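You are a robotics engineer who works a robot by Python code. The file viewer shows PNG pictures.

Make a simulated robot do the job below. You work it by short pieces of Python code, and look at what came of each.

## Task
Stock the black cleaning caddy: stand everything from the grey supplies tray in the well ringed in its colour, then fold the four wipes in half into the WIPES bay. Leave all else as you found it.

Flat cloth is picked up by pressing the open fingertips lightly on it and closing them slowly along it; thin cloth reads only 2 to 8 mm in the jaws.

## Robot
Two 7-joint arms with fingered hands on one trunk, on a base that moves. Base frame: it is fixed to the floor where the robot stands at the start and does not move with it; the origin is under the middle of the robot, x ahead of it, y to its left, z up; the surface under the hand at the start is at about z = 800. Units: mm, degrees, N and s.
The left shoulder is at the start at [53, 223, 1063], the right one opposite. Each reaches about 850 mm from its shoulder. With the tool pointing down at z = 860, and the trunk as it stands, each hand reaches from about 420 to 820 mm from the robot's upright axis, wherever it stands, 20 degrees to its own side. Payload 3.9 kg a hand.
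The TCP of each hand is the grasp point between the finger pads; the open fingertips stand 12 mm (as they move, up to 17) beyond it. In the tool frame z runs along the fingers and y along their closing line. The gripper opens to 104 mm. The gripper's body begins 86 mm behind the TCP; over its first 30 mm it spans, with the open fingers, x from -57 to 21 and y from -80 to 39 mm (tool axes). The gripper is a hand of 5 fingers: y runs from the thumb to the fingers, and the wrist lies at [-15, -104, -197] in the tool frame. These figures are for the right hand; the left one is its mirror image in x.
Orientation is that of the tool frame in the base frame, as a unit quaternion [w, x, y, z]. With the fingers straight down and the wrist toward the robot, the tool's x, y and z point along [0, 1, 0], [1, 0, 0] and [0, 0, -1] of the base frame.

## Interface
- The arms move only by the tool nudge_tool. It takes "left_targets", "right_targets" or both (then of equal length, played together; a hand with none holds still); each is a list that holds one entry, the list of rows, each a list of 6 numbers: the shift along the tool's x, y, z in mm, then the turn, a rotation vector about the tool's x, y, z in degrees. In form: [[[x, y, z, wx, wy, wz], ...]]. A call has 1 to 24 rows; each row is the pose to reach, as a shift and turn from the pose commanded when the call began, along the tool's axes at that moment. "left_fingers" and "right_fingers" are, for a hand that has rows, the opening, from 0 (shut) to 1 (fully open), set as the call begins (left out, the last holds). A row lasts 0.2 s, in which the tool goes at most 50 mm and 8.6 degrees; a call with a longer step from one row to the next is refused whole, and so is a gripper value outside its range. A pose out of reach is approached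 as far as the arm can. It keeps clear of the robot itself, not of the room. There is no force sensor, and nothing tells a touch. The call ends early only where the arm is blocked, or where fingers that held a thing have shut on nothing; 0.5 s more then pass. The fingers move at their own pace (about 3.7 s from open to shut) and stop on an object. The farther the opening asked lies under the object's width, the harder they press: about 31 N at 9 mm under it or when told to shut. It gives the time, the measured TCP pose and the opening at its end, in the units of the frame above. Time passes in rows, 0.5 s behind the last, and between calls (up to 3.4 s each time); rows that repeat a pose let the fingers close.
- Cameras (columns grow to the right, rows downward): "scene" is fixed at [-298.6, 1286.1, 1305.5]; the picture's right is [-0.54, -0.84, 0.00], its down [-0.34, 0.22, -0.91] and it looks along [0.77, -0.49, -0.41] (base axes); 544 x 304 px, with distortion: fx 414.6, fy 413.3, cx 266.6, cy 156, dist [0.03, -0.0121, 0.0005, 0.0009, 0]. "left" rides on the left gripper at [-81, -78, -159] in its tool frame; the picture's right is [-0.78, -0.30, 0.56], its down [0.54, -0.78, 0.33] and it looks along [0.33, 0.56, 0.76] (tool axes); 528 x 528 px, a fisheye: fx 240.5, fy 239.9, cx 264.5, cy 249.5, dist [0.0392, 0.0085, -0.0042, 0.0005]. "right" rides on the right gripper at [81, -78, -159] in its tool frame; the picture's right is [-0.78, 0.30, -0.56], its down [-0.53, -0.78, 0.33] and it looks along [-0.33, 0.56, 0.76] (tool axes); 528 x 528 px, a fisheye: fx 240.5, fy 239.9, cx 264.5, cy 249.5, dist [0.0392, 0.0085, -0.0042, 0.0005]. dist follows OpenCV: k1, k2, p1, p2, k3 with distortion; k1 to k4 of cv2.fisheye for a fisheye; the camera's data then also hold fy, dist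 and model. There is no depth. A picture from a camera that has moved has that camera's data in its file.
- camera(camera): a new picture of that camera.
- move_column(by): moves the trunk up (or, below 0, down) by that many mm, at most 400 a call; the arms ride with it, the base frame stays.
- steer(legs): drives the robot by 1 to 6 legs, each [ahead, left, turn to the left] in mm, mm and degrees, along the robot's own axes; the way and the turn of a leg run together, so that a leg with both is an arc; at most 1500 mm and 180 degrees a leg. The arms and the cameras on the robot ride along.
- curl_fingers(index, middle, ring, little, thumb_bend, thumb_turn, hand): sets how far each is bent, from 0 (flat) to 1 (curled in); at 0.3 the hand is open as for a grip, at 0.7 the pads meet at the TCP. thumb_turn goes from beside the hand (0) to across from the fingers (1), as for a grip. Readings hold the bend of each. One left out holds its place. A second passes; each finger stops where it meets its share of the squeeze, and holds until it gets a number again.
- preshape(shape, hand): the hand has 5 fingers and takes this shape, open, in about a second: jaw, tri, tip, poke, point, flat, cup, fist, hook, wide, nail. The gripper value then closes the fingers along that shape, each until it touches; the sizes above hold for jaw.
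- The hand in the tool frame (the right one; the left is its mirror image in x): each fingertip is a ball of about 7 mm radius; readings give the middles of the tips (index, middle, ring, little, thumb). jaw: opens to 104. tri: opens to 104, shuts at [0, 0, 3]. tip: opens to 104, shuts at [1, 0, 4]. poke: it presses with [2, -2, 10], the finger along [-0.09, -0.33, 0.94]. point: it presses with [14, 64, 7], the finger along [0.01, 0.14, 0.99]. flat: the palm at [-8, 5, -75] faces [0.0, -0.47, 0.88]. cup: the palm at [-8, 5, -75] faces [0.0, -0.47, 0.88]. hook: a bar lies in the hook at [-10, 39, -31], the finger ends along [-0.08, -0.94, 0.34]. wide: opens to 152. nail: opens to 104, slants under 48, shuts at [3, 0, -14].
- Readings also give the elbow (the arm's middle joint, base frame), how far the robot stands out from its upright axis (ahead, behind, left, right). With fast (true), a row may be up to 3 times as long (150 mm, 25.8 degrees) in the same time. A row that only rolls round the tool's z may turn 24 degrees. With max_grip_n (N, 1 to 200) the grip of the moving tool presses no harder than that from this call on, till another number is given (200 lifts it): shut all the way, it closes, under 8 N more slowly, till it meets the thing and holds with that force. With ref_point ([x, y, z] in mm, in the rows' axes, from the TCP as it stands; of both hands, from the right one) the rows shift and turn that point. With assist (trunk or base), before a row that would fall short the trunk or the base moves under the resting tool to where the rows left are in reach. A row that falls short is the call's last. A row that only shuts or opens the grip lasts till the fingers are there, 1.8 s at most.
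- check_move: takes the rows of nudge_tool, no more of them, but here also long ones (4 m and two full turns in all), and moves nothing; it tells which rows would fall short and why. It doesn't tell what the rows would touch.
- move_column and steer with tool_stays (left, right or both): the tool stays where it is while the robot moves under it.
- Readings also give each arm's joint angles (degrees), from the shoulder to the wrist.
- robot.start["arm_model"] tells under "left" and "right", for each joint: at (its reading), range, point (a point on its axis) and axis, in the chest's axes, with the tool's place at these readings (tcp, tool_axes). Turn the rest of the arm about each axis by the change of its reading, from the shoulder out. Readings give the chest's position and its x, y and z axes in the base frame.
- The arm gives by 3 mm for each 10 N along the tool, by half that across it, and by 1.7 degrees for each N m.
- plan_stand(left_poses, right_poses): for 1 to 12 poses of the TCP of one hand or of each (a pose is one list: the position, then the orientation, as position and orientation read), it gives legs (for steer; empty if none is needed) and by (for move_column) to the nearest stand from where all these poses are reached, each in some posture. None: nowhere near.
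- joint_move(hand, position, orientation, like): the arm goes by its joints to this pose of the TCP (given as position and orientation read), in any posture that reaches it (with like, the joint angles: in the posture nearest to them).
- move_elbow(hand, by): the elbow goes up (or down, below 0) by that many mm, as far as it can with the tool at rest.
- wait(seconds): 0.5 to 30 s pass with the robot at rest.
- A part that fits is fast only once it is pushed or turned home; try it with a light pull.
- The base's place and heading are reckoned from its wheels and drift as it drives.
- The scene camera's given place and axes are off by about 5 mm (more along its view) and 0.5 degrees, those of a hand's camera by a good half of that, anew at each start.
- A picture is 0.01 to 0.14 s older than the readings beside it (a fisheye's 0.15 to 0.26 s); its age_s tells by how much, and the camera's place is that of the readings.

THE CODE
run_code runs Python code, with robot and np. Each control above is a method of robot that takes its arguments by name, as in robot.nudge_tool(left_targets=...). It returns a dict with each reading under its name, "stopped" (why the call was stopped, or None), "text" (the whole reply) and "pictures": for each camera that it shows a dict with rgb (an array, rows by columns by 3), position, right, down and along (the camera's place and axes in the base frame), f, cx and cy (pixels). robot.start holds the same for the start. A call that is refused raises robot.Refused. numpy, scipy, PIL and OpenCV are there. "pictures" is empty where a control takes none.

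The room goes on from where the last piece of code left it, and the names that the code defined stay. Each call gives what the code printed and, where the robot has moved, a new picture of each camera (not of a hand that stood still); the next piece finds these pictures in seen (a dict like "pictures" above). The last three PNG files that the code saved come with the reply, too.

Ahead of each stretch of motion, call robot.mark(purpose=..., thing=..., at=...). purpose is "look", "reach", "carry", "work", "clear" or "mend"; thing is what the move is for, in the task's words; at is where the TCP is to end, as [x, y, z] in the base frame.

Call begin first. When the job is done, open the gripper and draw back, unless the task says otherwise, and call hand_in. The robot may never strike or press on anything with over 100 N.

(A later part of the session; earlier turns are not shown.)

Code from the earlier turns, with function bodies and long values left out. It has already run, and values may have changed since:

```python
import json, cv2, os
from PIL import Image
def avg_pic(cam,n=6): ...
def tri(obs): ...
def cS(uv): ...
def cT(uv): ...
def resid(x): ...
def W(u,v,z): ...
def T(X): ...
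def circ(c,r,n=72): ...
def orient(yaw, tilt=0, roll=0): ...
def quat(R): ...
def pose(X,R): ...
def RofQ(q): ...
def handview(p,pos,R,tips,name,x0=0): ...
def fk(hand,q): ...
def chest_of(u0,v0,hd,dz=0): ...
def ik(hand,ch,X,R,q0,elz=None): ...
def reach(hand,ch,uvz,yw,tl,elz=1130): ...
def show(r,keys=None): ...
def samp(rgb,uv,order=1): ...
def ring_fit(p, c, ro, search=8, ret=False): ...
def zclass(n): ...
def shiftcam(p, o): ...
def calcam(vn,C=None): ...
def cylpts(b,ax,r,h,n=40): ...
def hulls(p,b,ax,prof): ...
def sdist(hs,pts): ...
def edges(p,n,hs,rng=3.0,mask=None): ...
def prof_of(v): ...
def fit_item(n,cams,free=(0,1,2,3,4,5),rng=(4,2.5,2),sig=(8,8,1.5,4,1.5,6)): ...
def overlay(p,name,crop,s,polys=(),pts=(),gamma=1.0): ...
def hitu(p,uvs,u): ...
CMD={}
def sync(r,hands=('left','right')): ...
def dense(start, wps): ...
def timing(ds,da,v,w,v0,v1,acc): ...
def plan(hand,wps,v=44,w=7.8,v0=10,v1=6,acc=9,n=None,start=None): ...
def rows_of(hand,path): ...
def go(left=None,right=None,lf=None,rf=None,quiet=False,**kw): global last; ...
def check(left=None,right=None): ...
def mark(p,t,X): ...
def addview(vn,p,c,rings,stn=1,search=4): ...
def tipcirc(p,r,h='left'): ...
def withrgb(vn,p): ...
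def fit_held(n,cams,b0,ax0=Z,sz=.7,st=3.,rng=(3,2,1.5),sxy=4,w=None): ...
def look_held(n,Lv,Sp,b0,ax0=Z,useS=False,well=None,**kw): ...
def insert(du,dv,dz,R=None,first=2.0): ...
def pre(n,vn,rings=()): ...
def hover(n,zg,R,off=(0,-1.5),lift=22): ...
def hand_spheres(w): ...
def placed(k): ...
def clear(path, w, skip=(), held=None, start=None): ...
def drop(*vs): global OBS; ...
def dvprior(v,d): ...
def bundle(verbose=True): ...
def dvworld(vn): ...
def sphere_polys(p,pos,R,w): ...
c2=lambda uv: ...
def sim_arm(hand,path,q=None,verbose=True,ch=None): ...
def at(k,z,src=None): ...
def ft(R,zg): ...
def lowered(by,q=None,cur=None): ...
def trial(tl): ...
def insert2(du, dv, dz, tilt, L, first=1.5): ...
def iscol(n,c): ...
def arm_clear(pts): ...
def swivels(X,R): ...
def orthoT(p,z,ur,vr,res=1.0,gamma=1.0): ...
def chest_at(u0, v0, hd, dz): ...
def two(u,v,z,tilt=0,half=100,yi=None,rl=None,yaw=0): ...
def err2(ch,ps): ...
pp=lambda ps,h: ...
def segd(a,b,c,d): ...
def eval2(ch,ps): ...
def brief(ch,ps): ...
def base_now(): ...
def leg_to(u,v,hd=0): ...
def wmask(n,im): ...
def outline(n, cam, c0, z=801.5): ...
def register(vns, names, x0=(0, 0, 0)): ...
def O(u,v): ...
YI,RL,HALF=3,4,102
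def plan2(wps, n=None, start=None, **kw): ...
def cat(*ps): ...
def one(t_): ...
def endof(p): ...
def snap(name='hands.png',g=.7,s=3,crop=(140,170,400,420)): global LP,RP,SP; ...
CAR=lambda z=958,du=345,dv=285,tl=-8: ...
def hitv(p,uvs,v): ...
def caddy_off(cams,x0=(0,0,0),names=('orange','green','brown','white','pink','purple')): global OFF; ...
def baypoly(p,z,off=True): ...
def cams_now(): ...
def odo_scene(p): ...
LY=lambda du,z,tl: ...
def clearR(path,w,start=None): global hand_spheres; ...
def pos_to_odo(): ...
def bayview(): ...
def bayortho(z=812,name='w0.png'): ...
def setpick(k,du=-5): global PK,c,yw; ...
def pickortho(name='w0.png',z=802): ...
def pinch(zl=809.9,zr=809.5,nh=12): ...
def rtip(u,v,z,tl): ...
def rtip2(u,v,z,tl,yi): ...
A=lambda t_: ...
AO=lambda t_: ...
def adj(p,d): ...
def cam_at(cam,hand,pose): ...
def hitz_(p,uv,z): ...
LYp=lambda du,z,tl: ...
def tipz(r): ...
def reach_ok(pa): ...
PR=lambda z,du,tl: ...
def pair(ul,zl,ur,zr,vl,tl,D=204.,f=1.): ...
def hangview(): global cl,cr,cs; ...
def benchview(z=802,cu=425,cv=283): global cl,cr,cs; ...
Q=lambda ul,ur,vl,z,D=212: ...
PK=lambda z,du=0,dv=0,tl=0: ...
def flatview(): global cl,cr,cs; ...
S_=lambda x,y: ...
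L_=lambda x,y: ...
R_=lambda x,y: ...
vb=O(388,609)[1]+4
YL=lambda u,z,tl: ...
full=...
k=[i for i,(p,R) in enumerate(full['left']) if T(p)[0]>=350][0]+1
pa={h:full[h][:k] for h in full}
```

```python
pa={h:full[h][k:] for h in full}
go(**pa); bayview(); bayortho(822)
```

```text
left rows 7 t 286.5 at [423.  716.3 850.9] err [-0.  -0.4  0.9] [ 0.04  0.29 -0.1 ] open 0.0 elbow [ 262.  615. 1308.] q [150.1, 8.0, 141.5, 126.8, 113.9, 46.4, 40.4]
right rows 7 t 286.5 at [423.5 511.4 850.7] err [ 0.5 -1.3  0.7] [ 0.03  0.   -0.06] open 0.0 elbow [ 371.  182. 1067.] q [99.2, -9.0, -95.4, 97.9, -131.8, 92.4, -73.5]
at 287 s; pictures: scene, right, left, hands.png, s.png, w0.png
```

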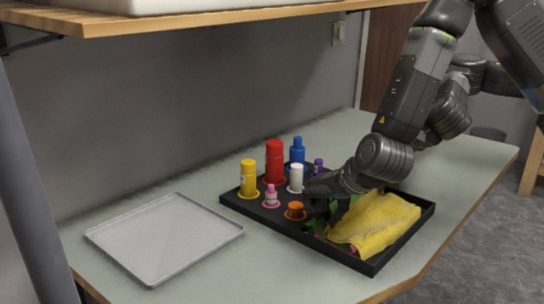

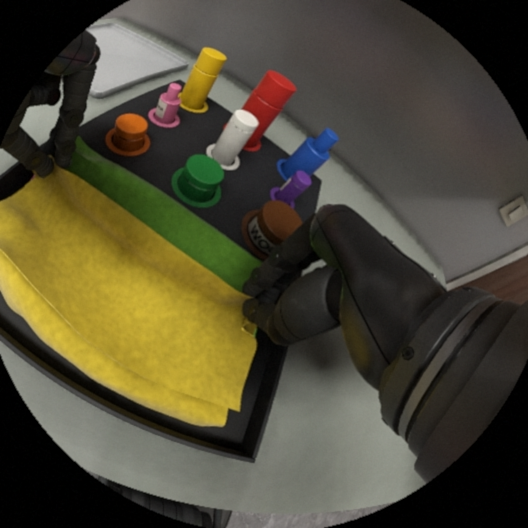

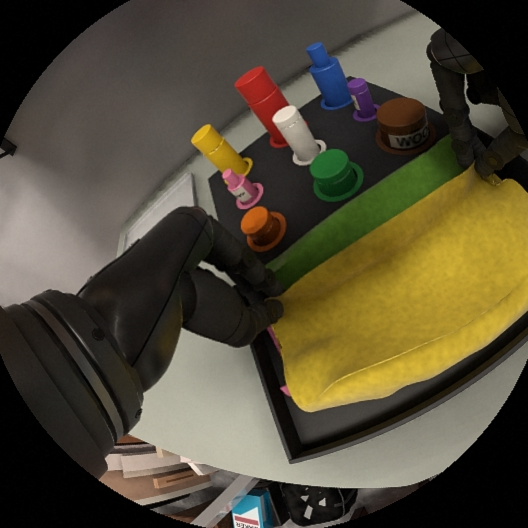

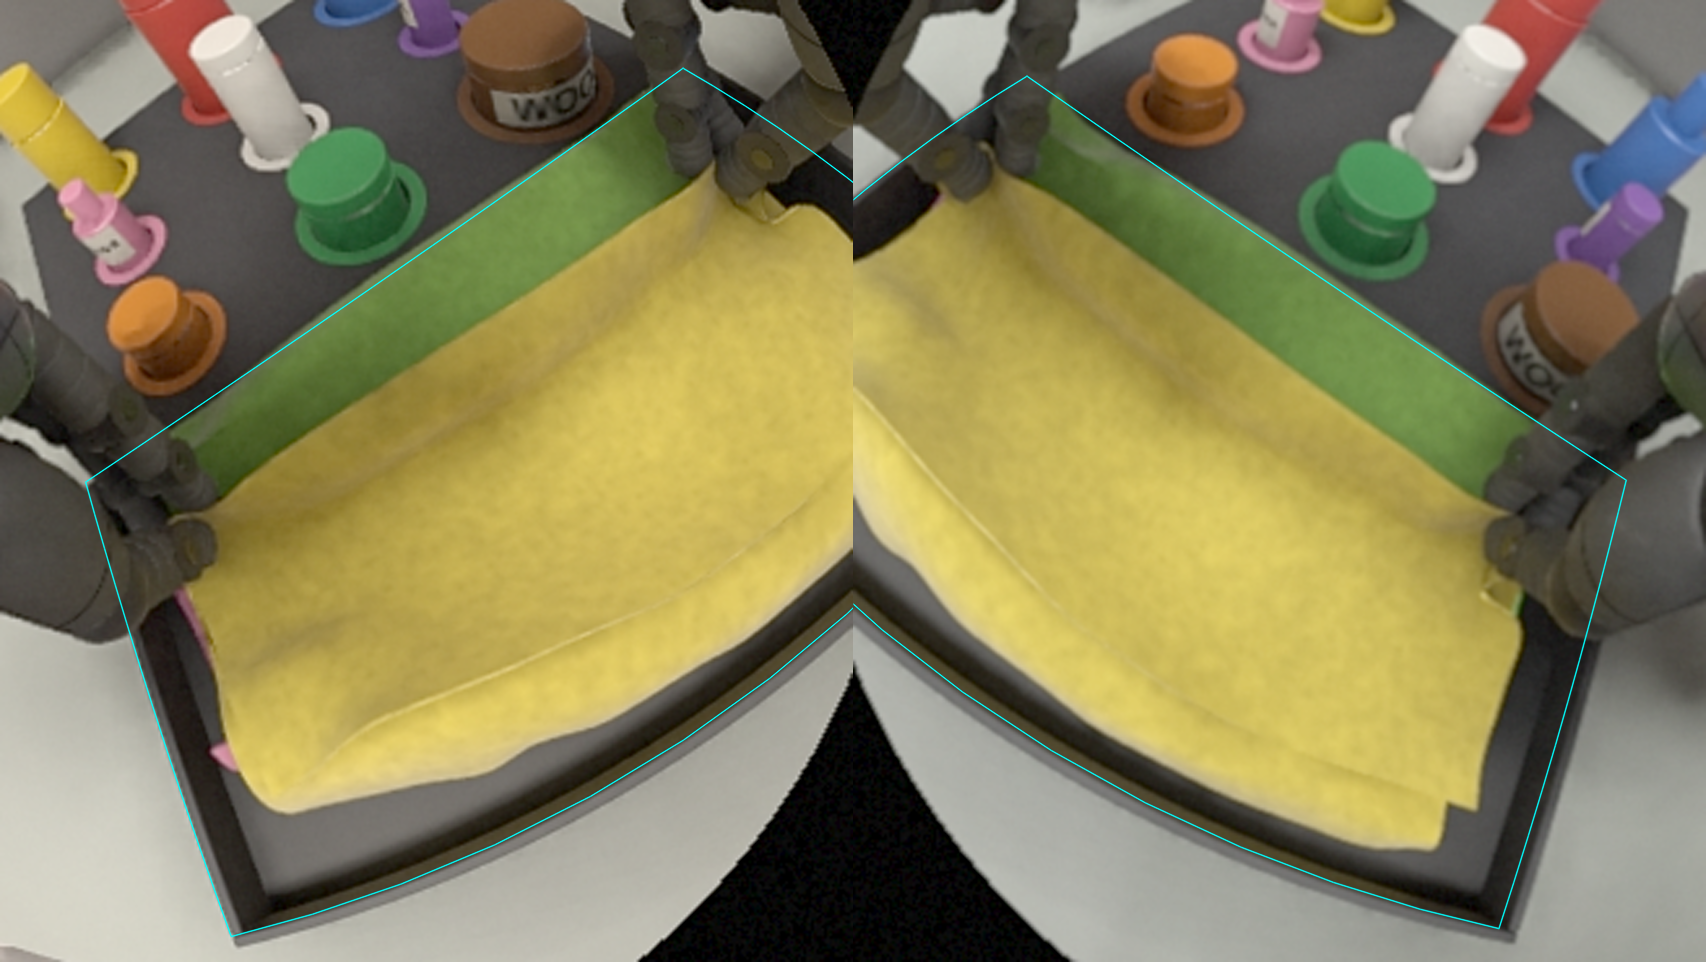

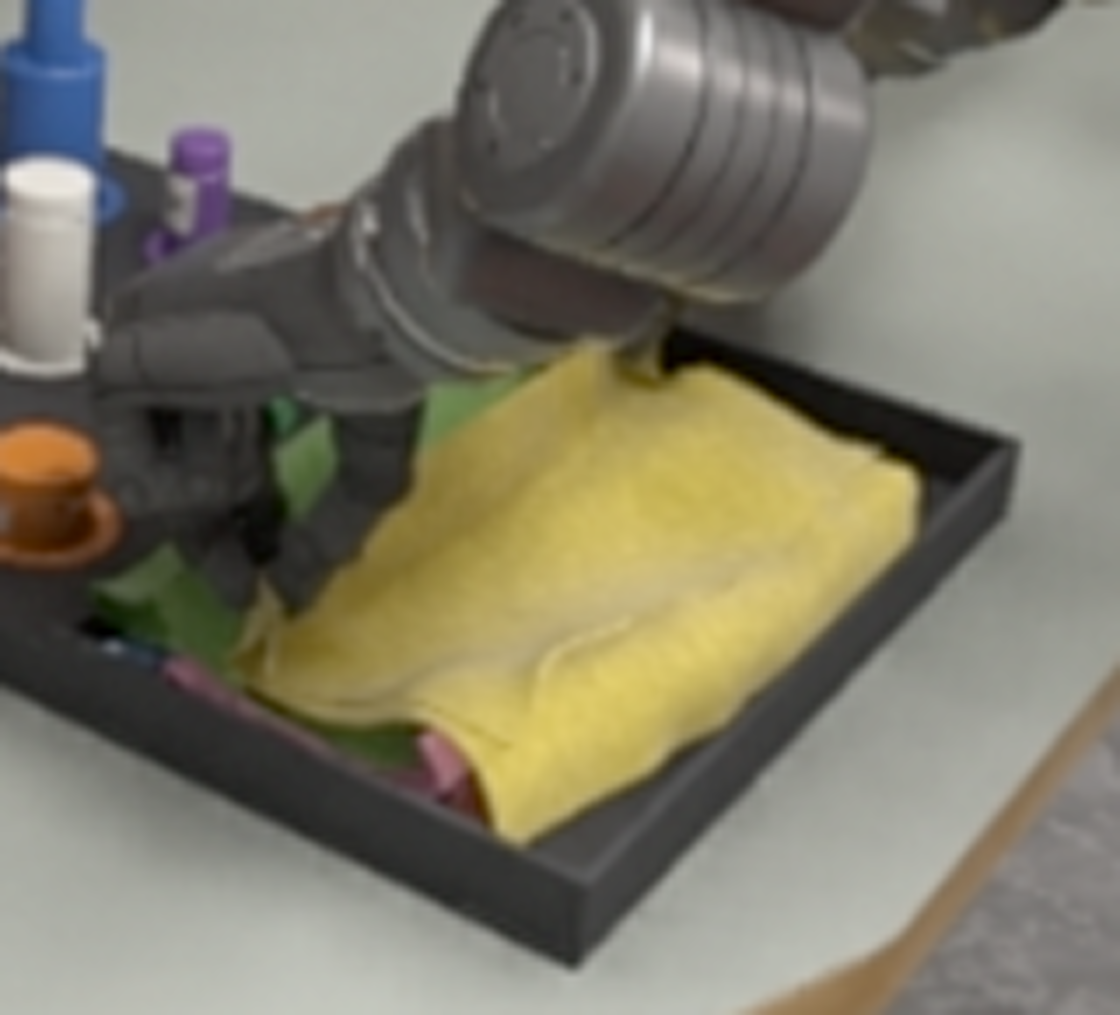

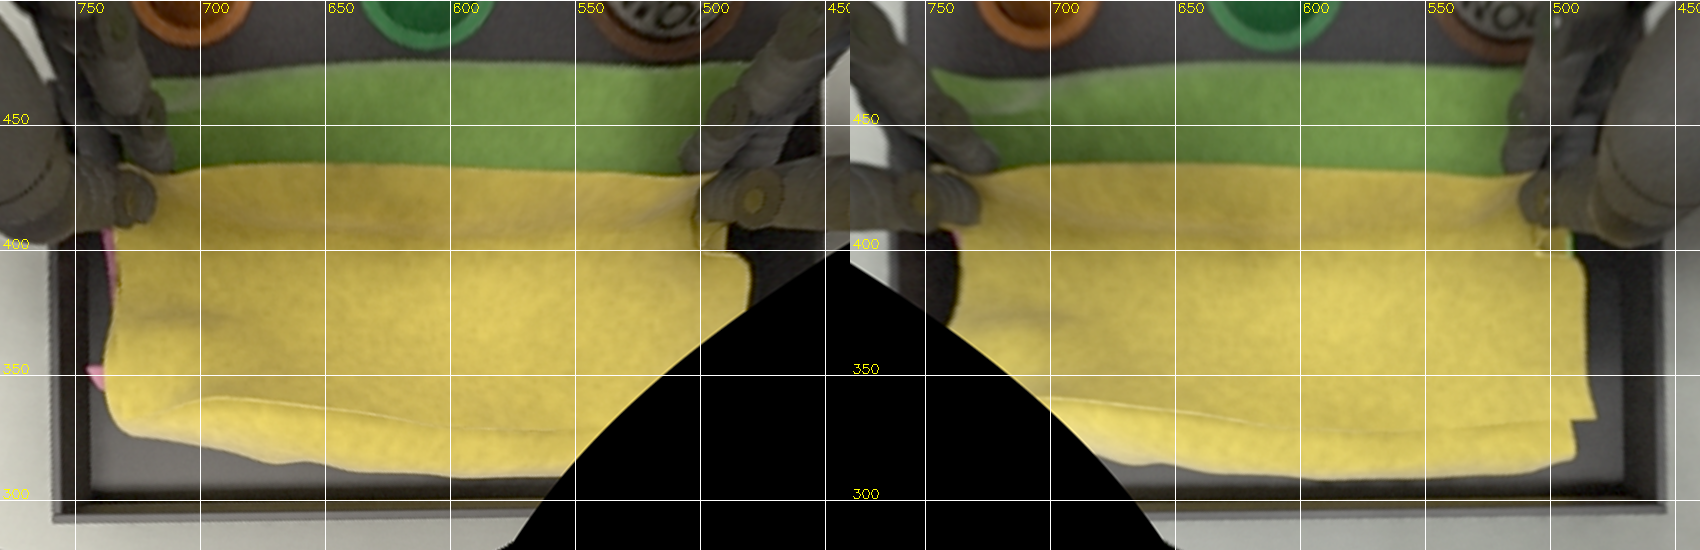

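```python
SP=avg_pic('scene',16); LP=avg_pic('left',6); RP=avg_pic('right',6)
f=lambda im,s,g=.6:cv2.resize(np.ascontiguousarray(np.clip(255*(im/255.)**g,0,255).astype(np.uint8)),None,fx=s,fy=s,interpolation=cv2.INTER_LANCZOS4)
Image.fromarray(f(SP['rgb'][225:275,315:395],16)).save('s.png')
Image.fromarray(np.hstack([f(LP['rgb'][300:440,250:400],6),f(RP['rgb'][200:340,0:130],6)])).save('hands.png')
```

```text
at 287 s; pictures: s.png, hands.png
```

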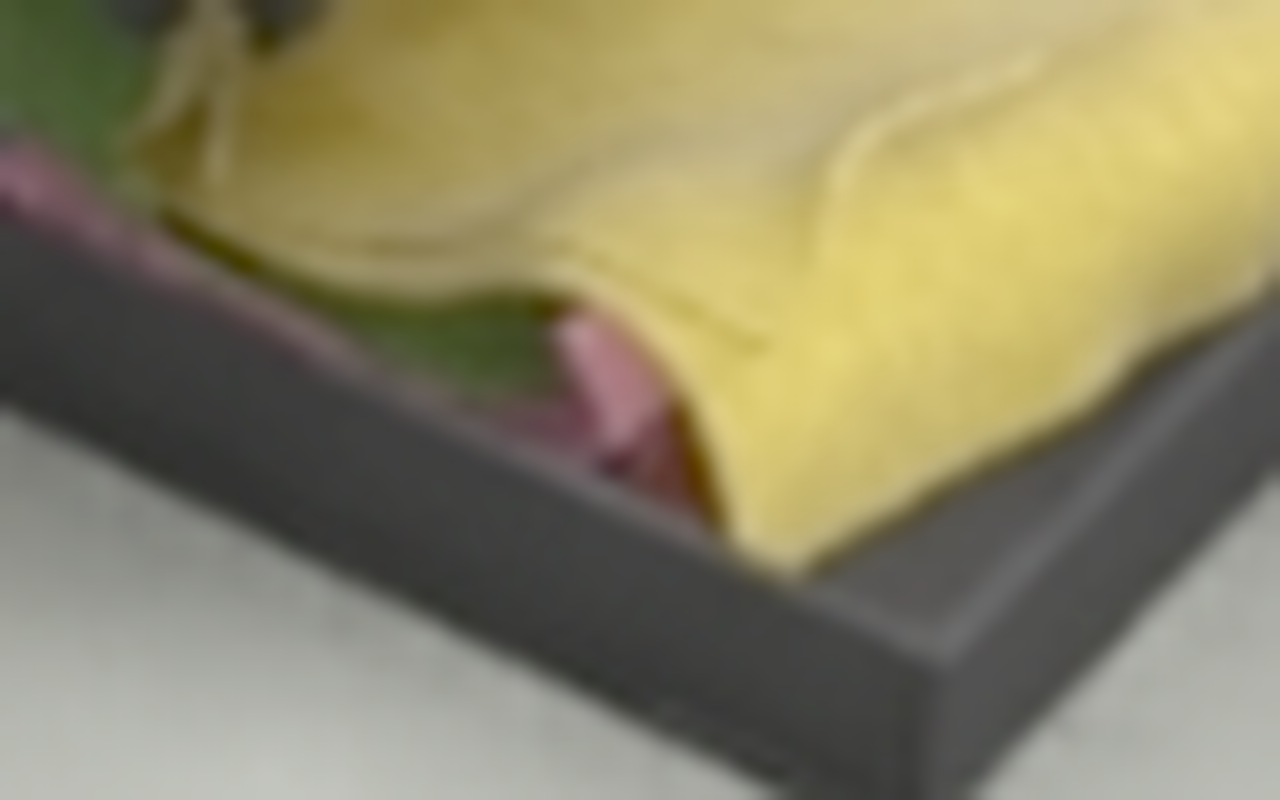

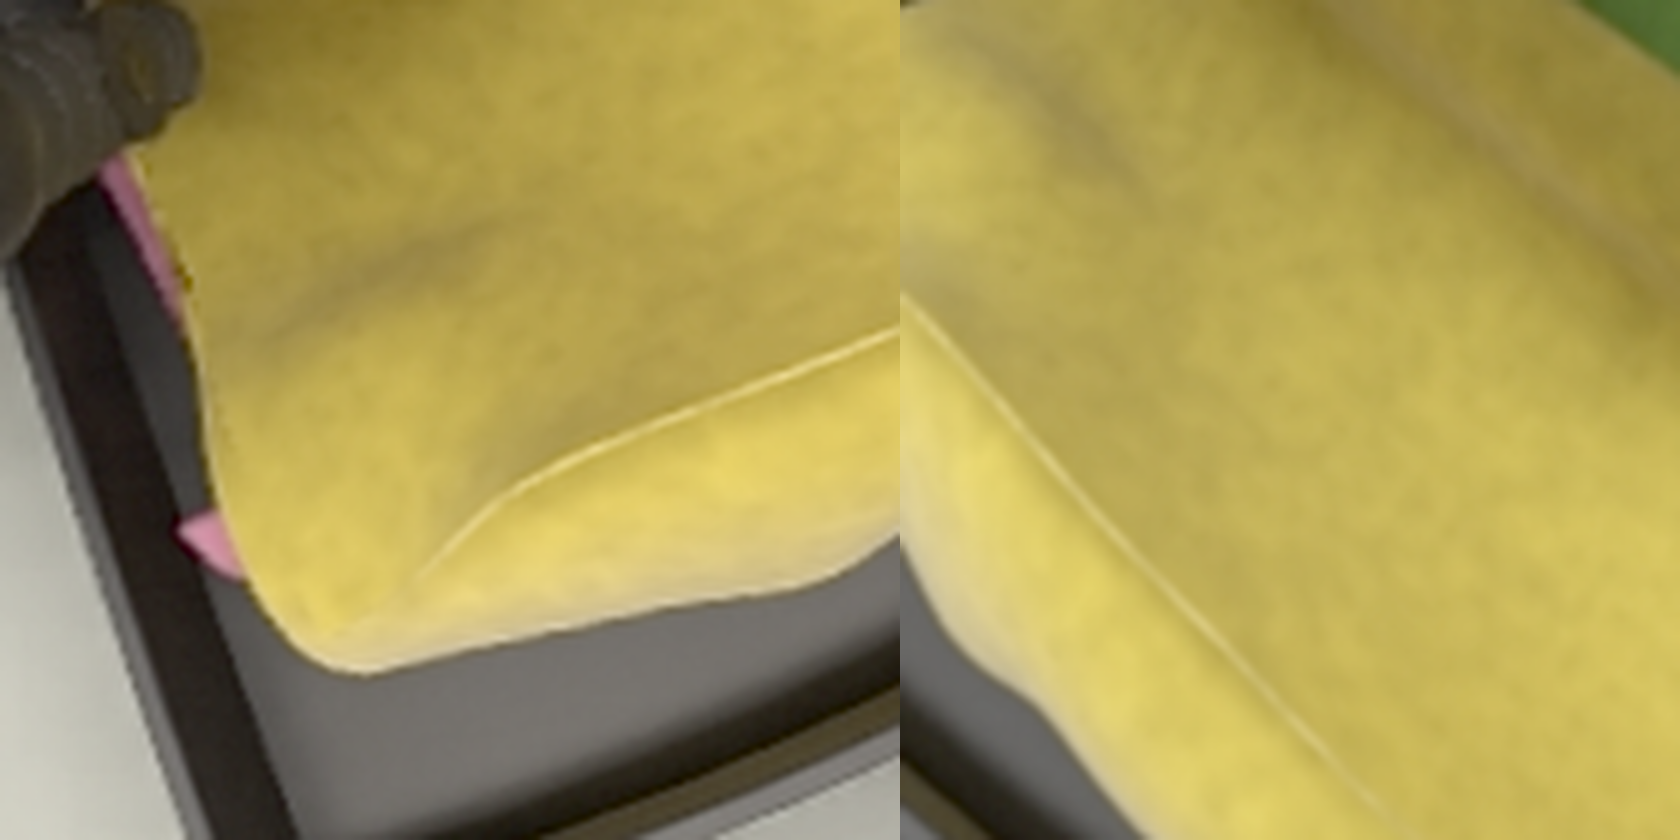

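```python
cl,cr,cs=cams_now()
S=lambda x,y:(315+(x+.5)/16-.5,225+(y+.5)/16-.5)
Lp=lambda x,y:(250+(x+.5)/6-.5,300+(y+.5)/6-.5)
for nm,a,b in[('pink tip a',S(620,445),Lp(180,528)),('pink tip b',S(558,330),Lp(180,528)),('yellow low corner',S(790,572),Lp(330,665)),('yellow top corner',S(765,348),Lp(320,635))]:
    X,res=tri([(cs,a),(cl,b)]); print(nm,T(X).round(1),np.round(res,1))
pts=[S(*p) for p in[(160,200),(300,270),(420,295),(550,270),(660,350),(720,490),(760,555),(790,572)]]
print(hitv(cs,pts,733).round(0))
pts=[S(*p) for p in[(558,330),(600,310),(620,445),(670,400),(610,465),(700,510),(500,420),(540,390),(0,170),(300,350)]]
print(hitv(cs,pts,736).round(0))
```

```text
pink tip a [349.6 742.6 825.1] [4.2 4.2]
pink tip b [354.1 740.1 834.4] [1.8 1.8]
yellow low corner [327.6 735.4 812.7] [1.9 1.9]
yellow top corner [334.6 726.7 834.7] [1.5 1.5]
[[416. 733. 821.]
 [395. 733. 820.]
 [379. 733. 825.]
 [362. 733. 837.]
 [346. 733. 833.]
 [337. 733. 817.]
 [331. 733. 811.]
 [327. 733. 811.]]
[[358. 736. 831.]
 [353. 736. 837.]
 [349. 736. 819.]
 [343. 736. 829.]
 [350. 736. 816.]
 [337. 736. 816.]
 [365. 736. 815.]
 [360. 736. 822.]
 [438. 736. 816.]
 [393. 736. 811.]]
at 287 s; pictures: none, as the robot has not moved
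```

```python
pa=plan2([(YL(408,868,3),15),(YL(380,902,-2),30),(YL(338,940,-10),20),(YL(313,948,-12),0)],v=22,v0=8,v1=5,acc=6)
if reach_ok(pa):
    mark('mend','yellow wipe, lifted off the turned-up corner of the pink wipe',YL(313,948,-12)['left'][0])
    go(**pa); hangview()
```

```text
every row is in reach
left fingertips at
left rows 9 t 289.4 at [313.  715.7 948. ] err [ 0. -1.  0.] [0.03 0.16 0.09] open 0.0 elbow [ 167.  545. 1372.] q [169.8, -4.6, 128.5, 131.7, 63.0, 44.9, 82.4]
right rows 9 t 289.4 at [313.7 511.3 948.7] err [ 0.7 -1.3  0.7] [ 0.08 -0.01 -0.04] open 0.0 elbow [ 347.  188. 1184.] q [120.1, -10.1, -87.2, 102.0, -94.5, 89.4, -67.7]
at 290 s; pictures: scene, right, left, s.png, hands.png
```

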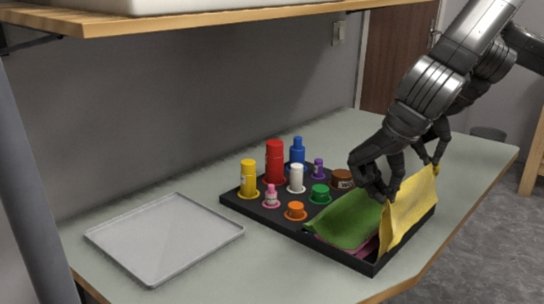

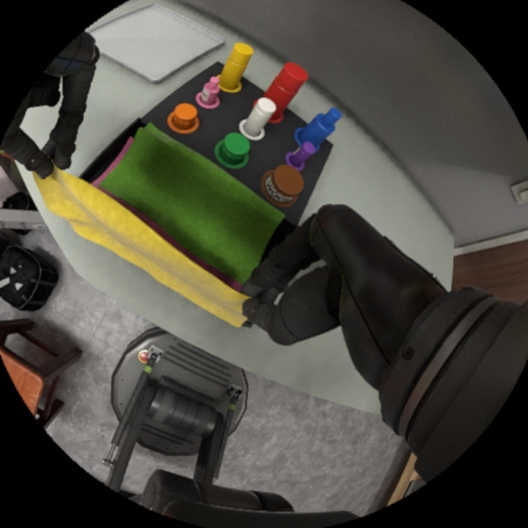

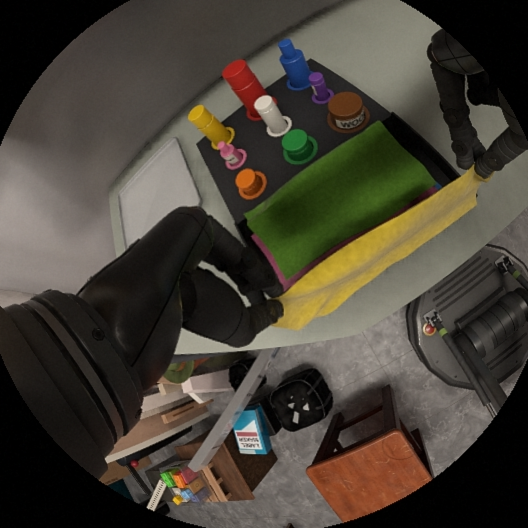

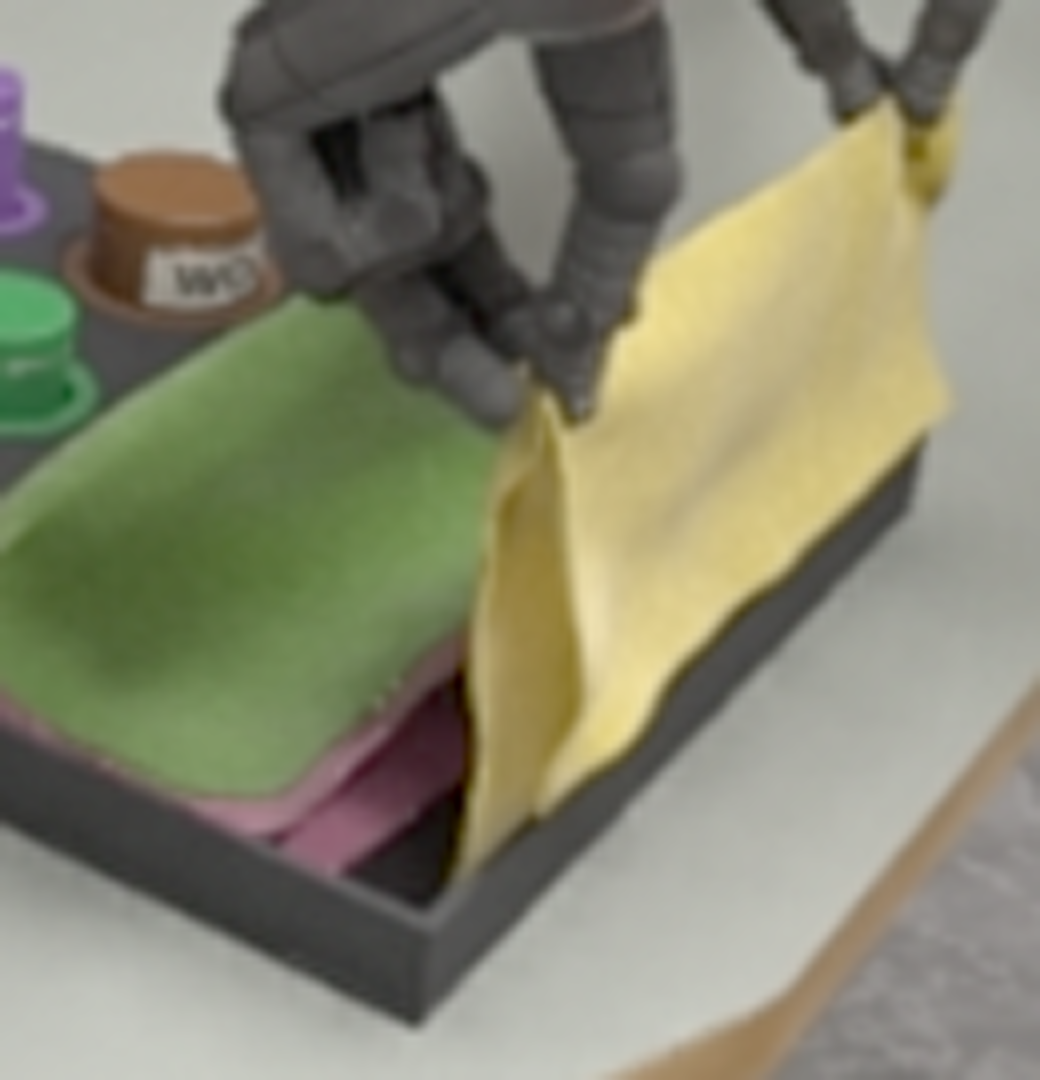

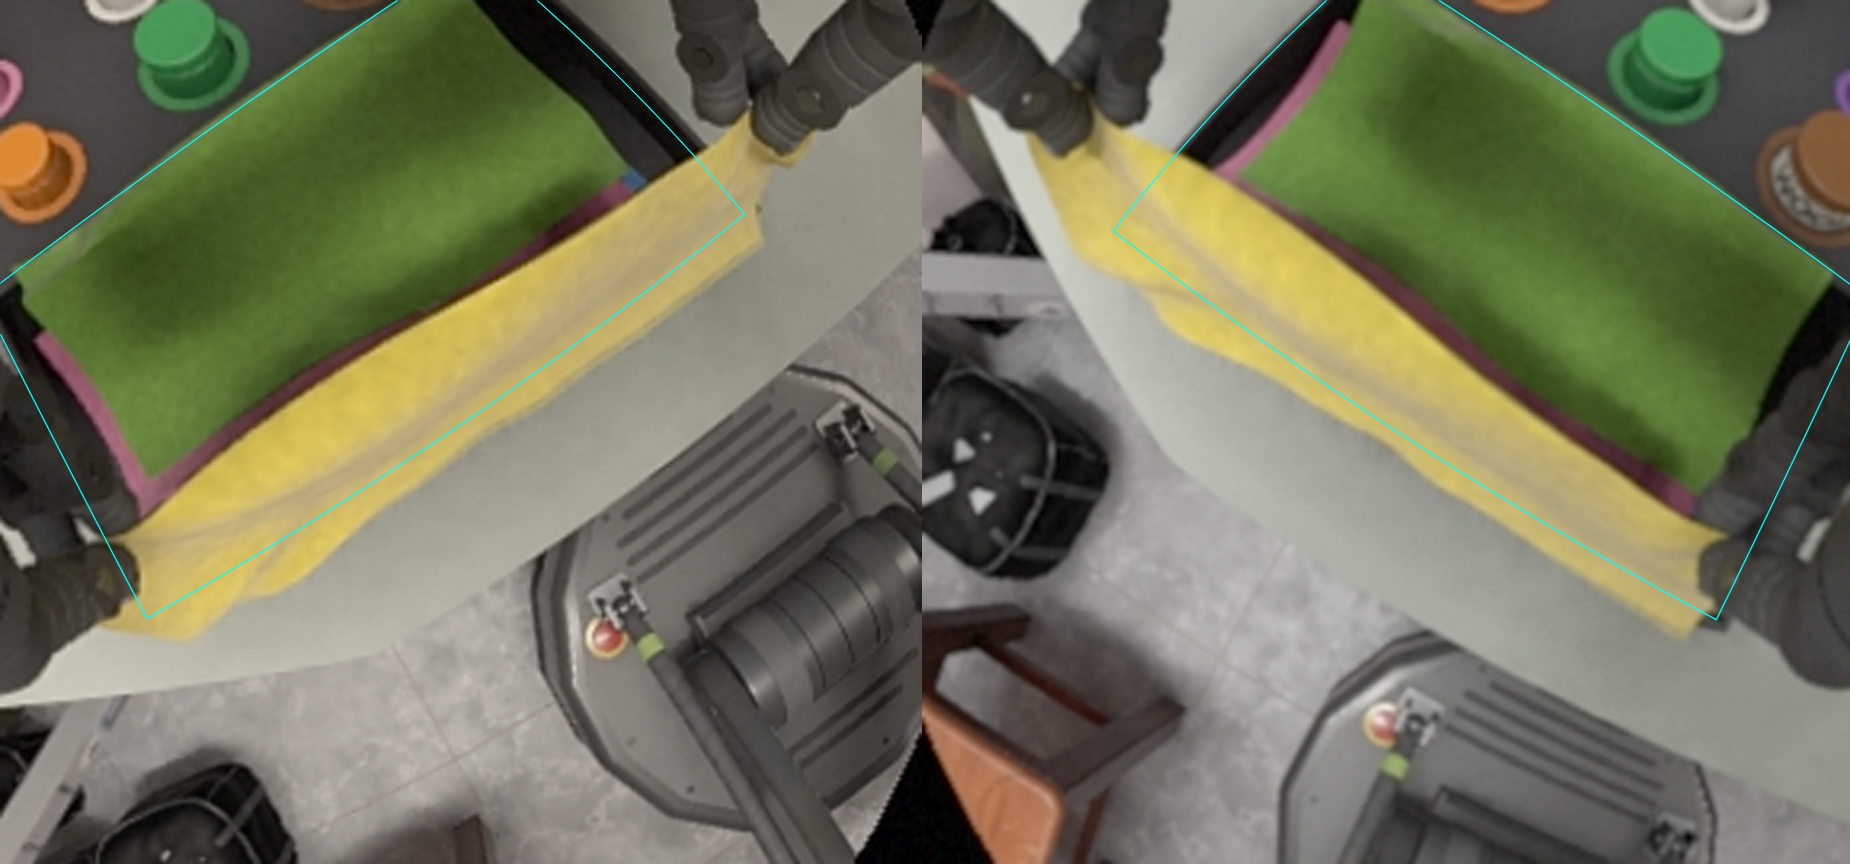

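```python
S8=lambda x,y:(320+(x+.5)/8-.5,150+(y+.5)/8-.5)
L3=lambda x,y:(240+(x+.5)/3.2-.5,130+(y+.5)/3.2-.5)
R3=lambda x,y:((x-922+.5)/3.2-.5,130+(y+.5)/3.2-.5)
X,res=tri([(cs,S8(280,795)),(cl,L3(152,477)),(cr,R3(1243,176))]); print('green corner',T(X).round(1),np.round(res,1))
X,res=tri([(cs,S8(262,835)),(cl,L3(141,497)),(cr,R3(1215,168))]); print('pink top corner',T(X).round(1),np.round(res,1))
print(hitv(cs,[S8(*p) for p in[(262,835),(280,850),(335,875),(450,880),(465,800),(470,650)]],738).round(0))
SP=avg_pic('scene',16)
Image.fromarray(f(SP['rgb'][220:275,325:395],16)).save('s.png')
```

```text
green corner [348.1 728.5 822.1] [2.3 1.4 1.2]
pink top corner [344.6 740.3 818.9] [3.  3.7 2.7]
[[349. 738. 817.]
 [344. 738. 815.]
 [330. 738. 815.]
 [302. 738. 829.]
 [301. 738. 851.]
 [305. 738. 890.]]
at 291 s; pictures: s.png
```

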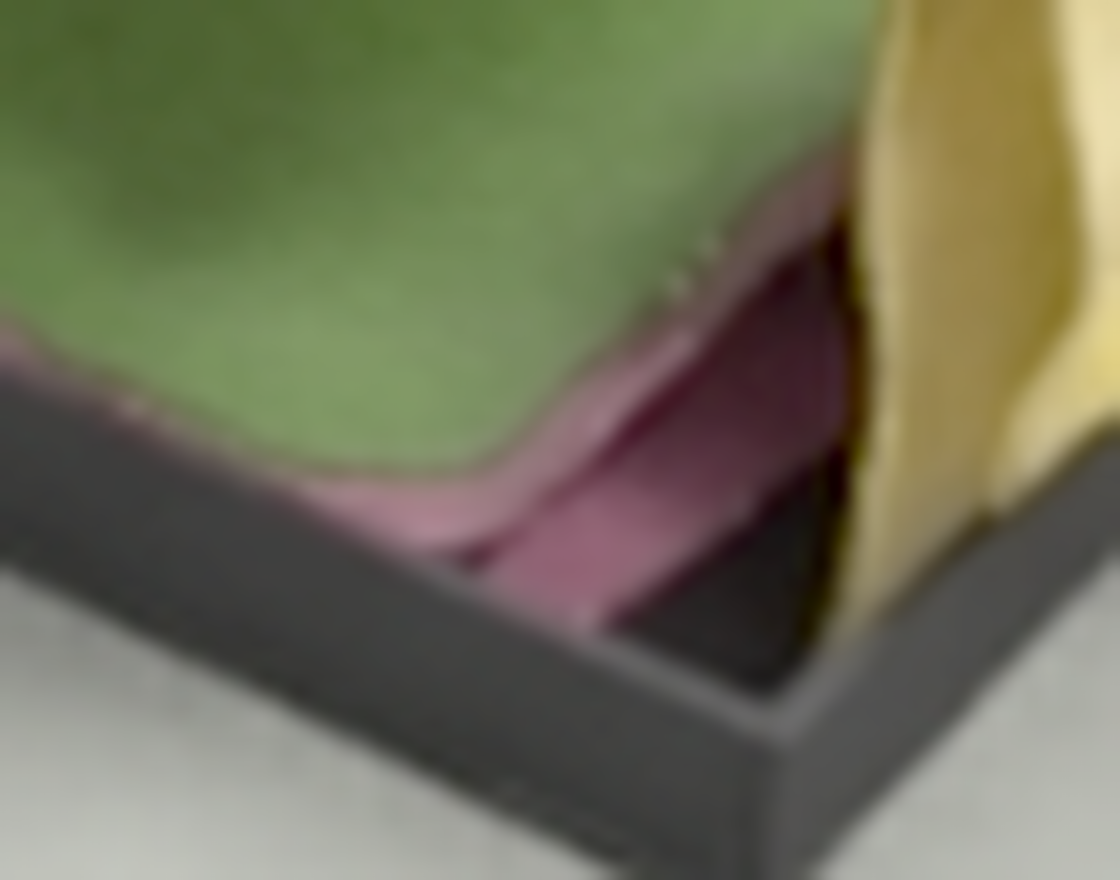

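```python
pa=plan2([(YL(315,941,-12),4),(YL(335,935,-11),10),(YL(350,918,-8),12),(YL(364,897,-5),20),(YL(383,872,0),20),(YL(399,855,3),0)],v=15,v0=9,v1=5,acc=5)
if reach_ok(pa):
    mark('work','yellow wipe, folded into the WIPES bay',YL(410,848,5)['left'][0])
    go(**pa); bayview(); bayortho(822)
```

```text
every row is in reach
left fingertips at
left rows 10 t 293.2 at [399.1 716.3 854.8] err [ 0.1 -0.4 -0.2] [ 0.05 -0.14 -0.08] open 0.0 elbow [ 259.  607. 1313.] q [150.5, 6.5, 138.5, 129.7, 111.6, 48.4, 41.1]
right rows 10 t 293.2 at [399.7 511.4 855.4] err [ 0.7 -1.3  0.4] [ 0.05 -0.21  0.07] open 0.0 elbow [ 370.  185. 1068.] q [98.9, -9.6, -94.0, 100.5, -130.0, 94.9, -71.7]
at 293 s; pictures: scene, right, left, hands.png, s.png, w0.png
```

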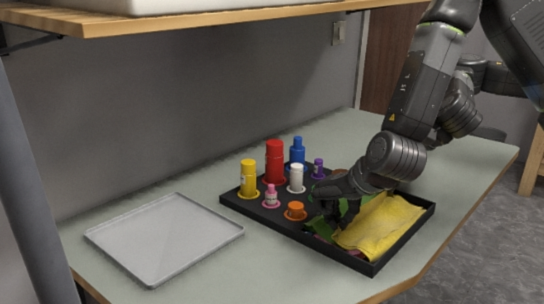

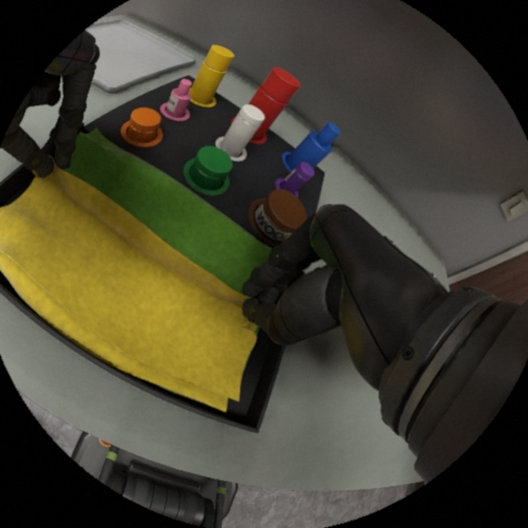

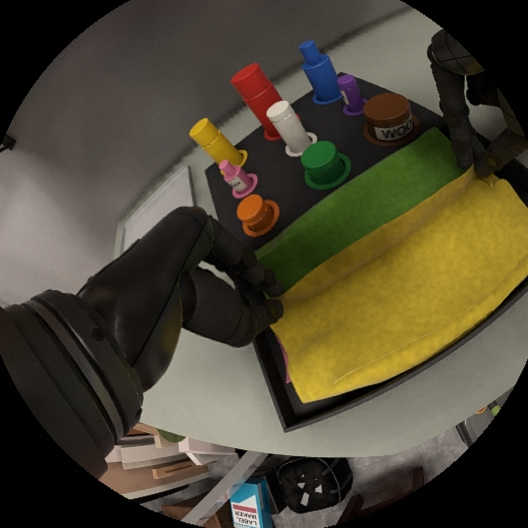

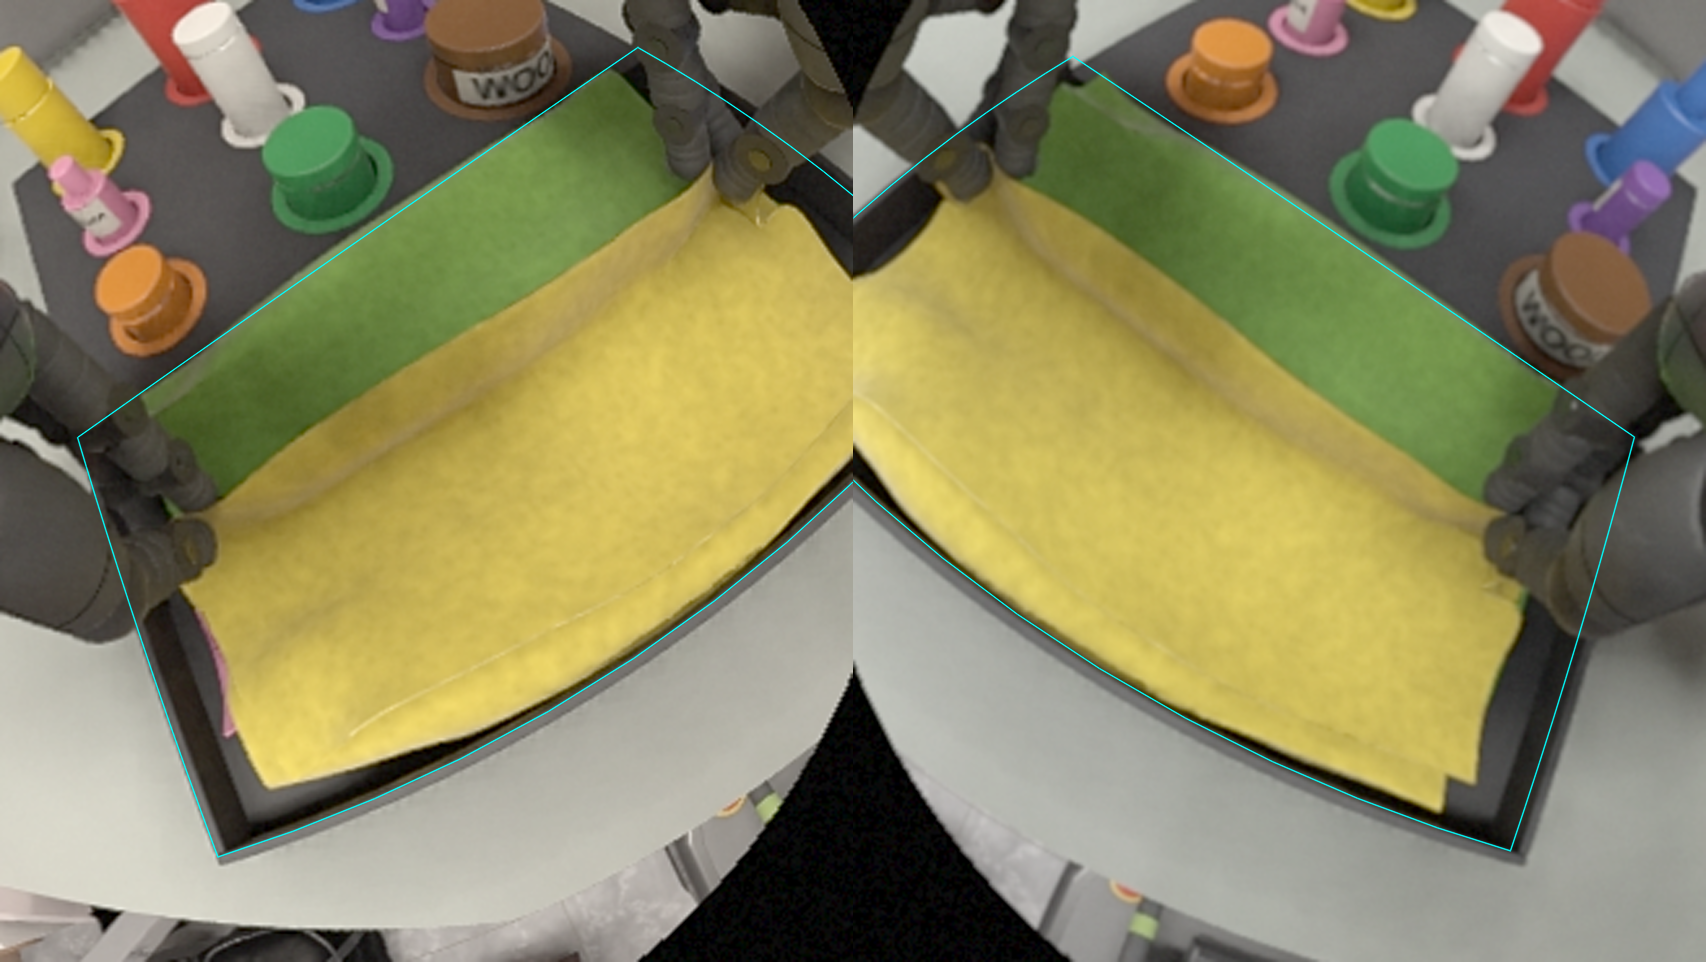

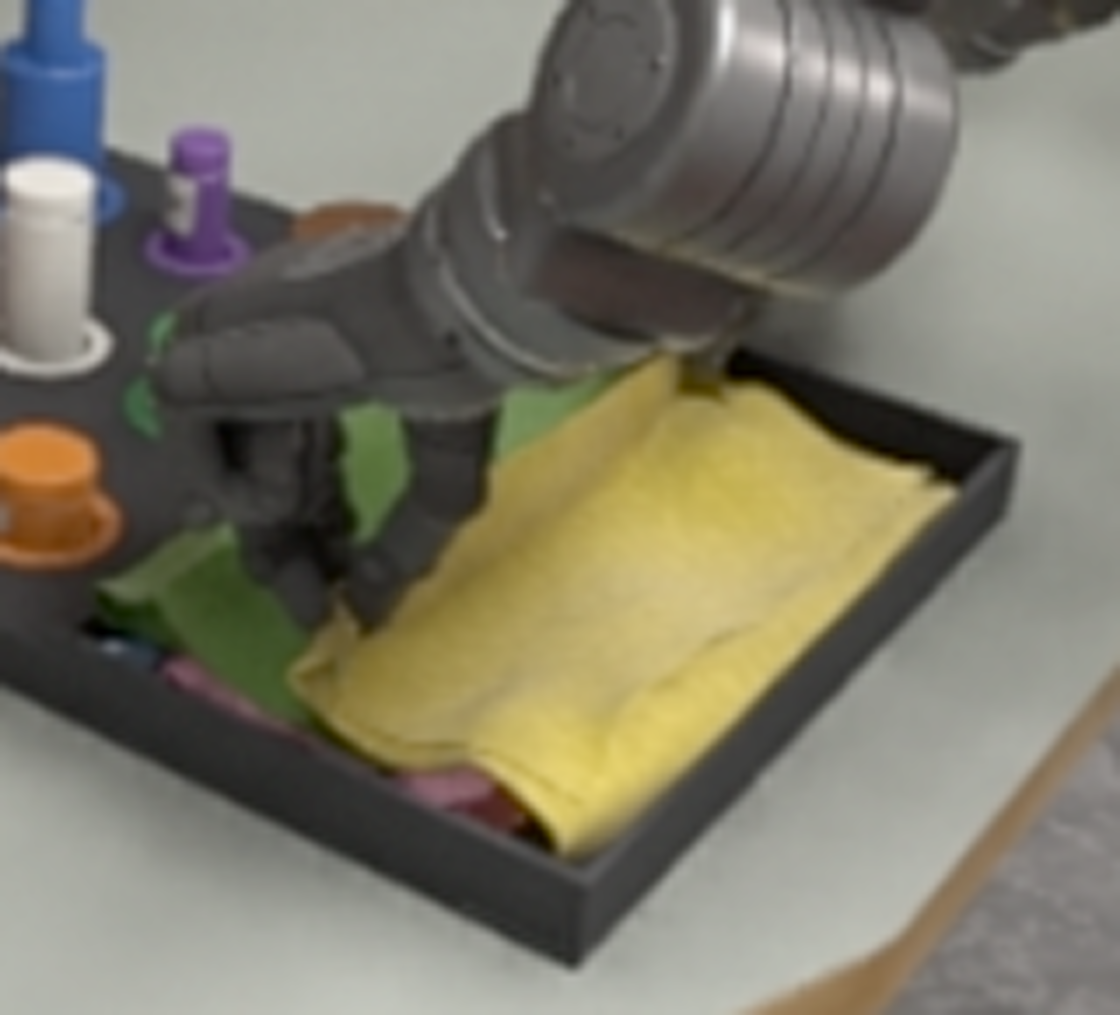

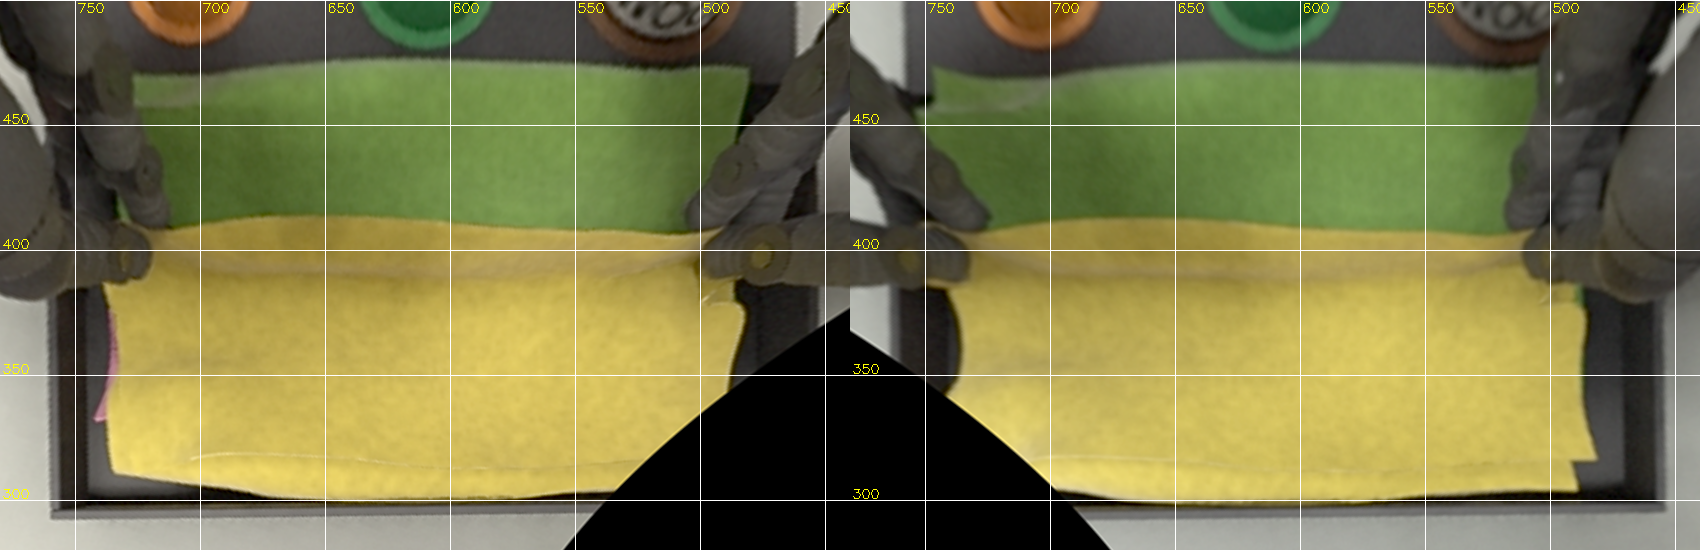

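```python
pa=plan2([(YL(405,850,4),5),(YL(409,846,5),0)],v=7,v0=6,v1=4,acc=4)
u=409
p1={h:[YL(u,846+d,5)[h] for d in(.3,1,2.5,7)] for h in('left','right')}
p2=plan2([(YL(u,885,4),20),(YL(385,940,-3),30),(YL(322,985,-10),0)],start=endof(p1),v=30,v0=9,v1=6,acc=7)
pr=cat(p1,p2)
print(len(pa['left']),len(pr['left']),[T(p).round(0) for p,R in pr['left']])
go(**pa)
for n_,w_ in((5,30),(7,45),(len(pr['left']),75)):
    s_=0 if n_==5 else (4 if n_==7 else 6)
    clear(pr['left'][s_+1:n_],w_,start=pr['left'][s_]); clearR(pr['right'][s_+1:n_],w_,start=pr['right'][s_])
reach_ok(pr); bayview()
```

```text
3 13 [array([409., 717., 846.]), array([409., 717., 847.]), array([409., 717., 848.]), array([409., 717., 853.]), array([409., 717., 864.]), array([408., 717., 880.]), array([402., 717., 901.]), array([391., 717., 925.]), array([374., 717., 946.]), array([355., 717., 961.]), array([340., 717., 972.]), array([329., 717., 980.]), array([322., 717., 985.])]
left rows 3 t 294.4 at [408.8 716.4 846.4] err [-0.2 -0.2  0.4] [-0.11 -0.09  0.07] open 0.0 elbow [ 267.  612. 1304.] q [148.7, 7.6, 139.5, 129.1, 115.3, 50.2, 38.1]
right rows 3 t 294.4 at [409.5 512.1 846.8] err [ 0.5 -0.6  0.8] [ 0.02 -0.    0.1 ] open 0.0 elbow [ 371.  185. 1056.] q [97.2, -9.5, -94.7, 99.8, -133.5, 94.9, -72.5]
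clearance {}
clearance {'brown': 35}
clearance {}
clearance {'brown': 39}
clearance {}
clearance {}
every row is in reach
left fingertips at
at 295 s; pictures: scene, right, left, hands.png, s.png
```

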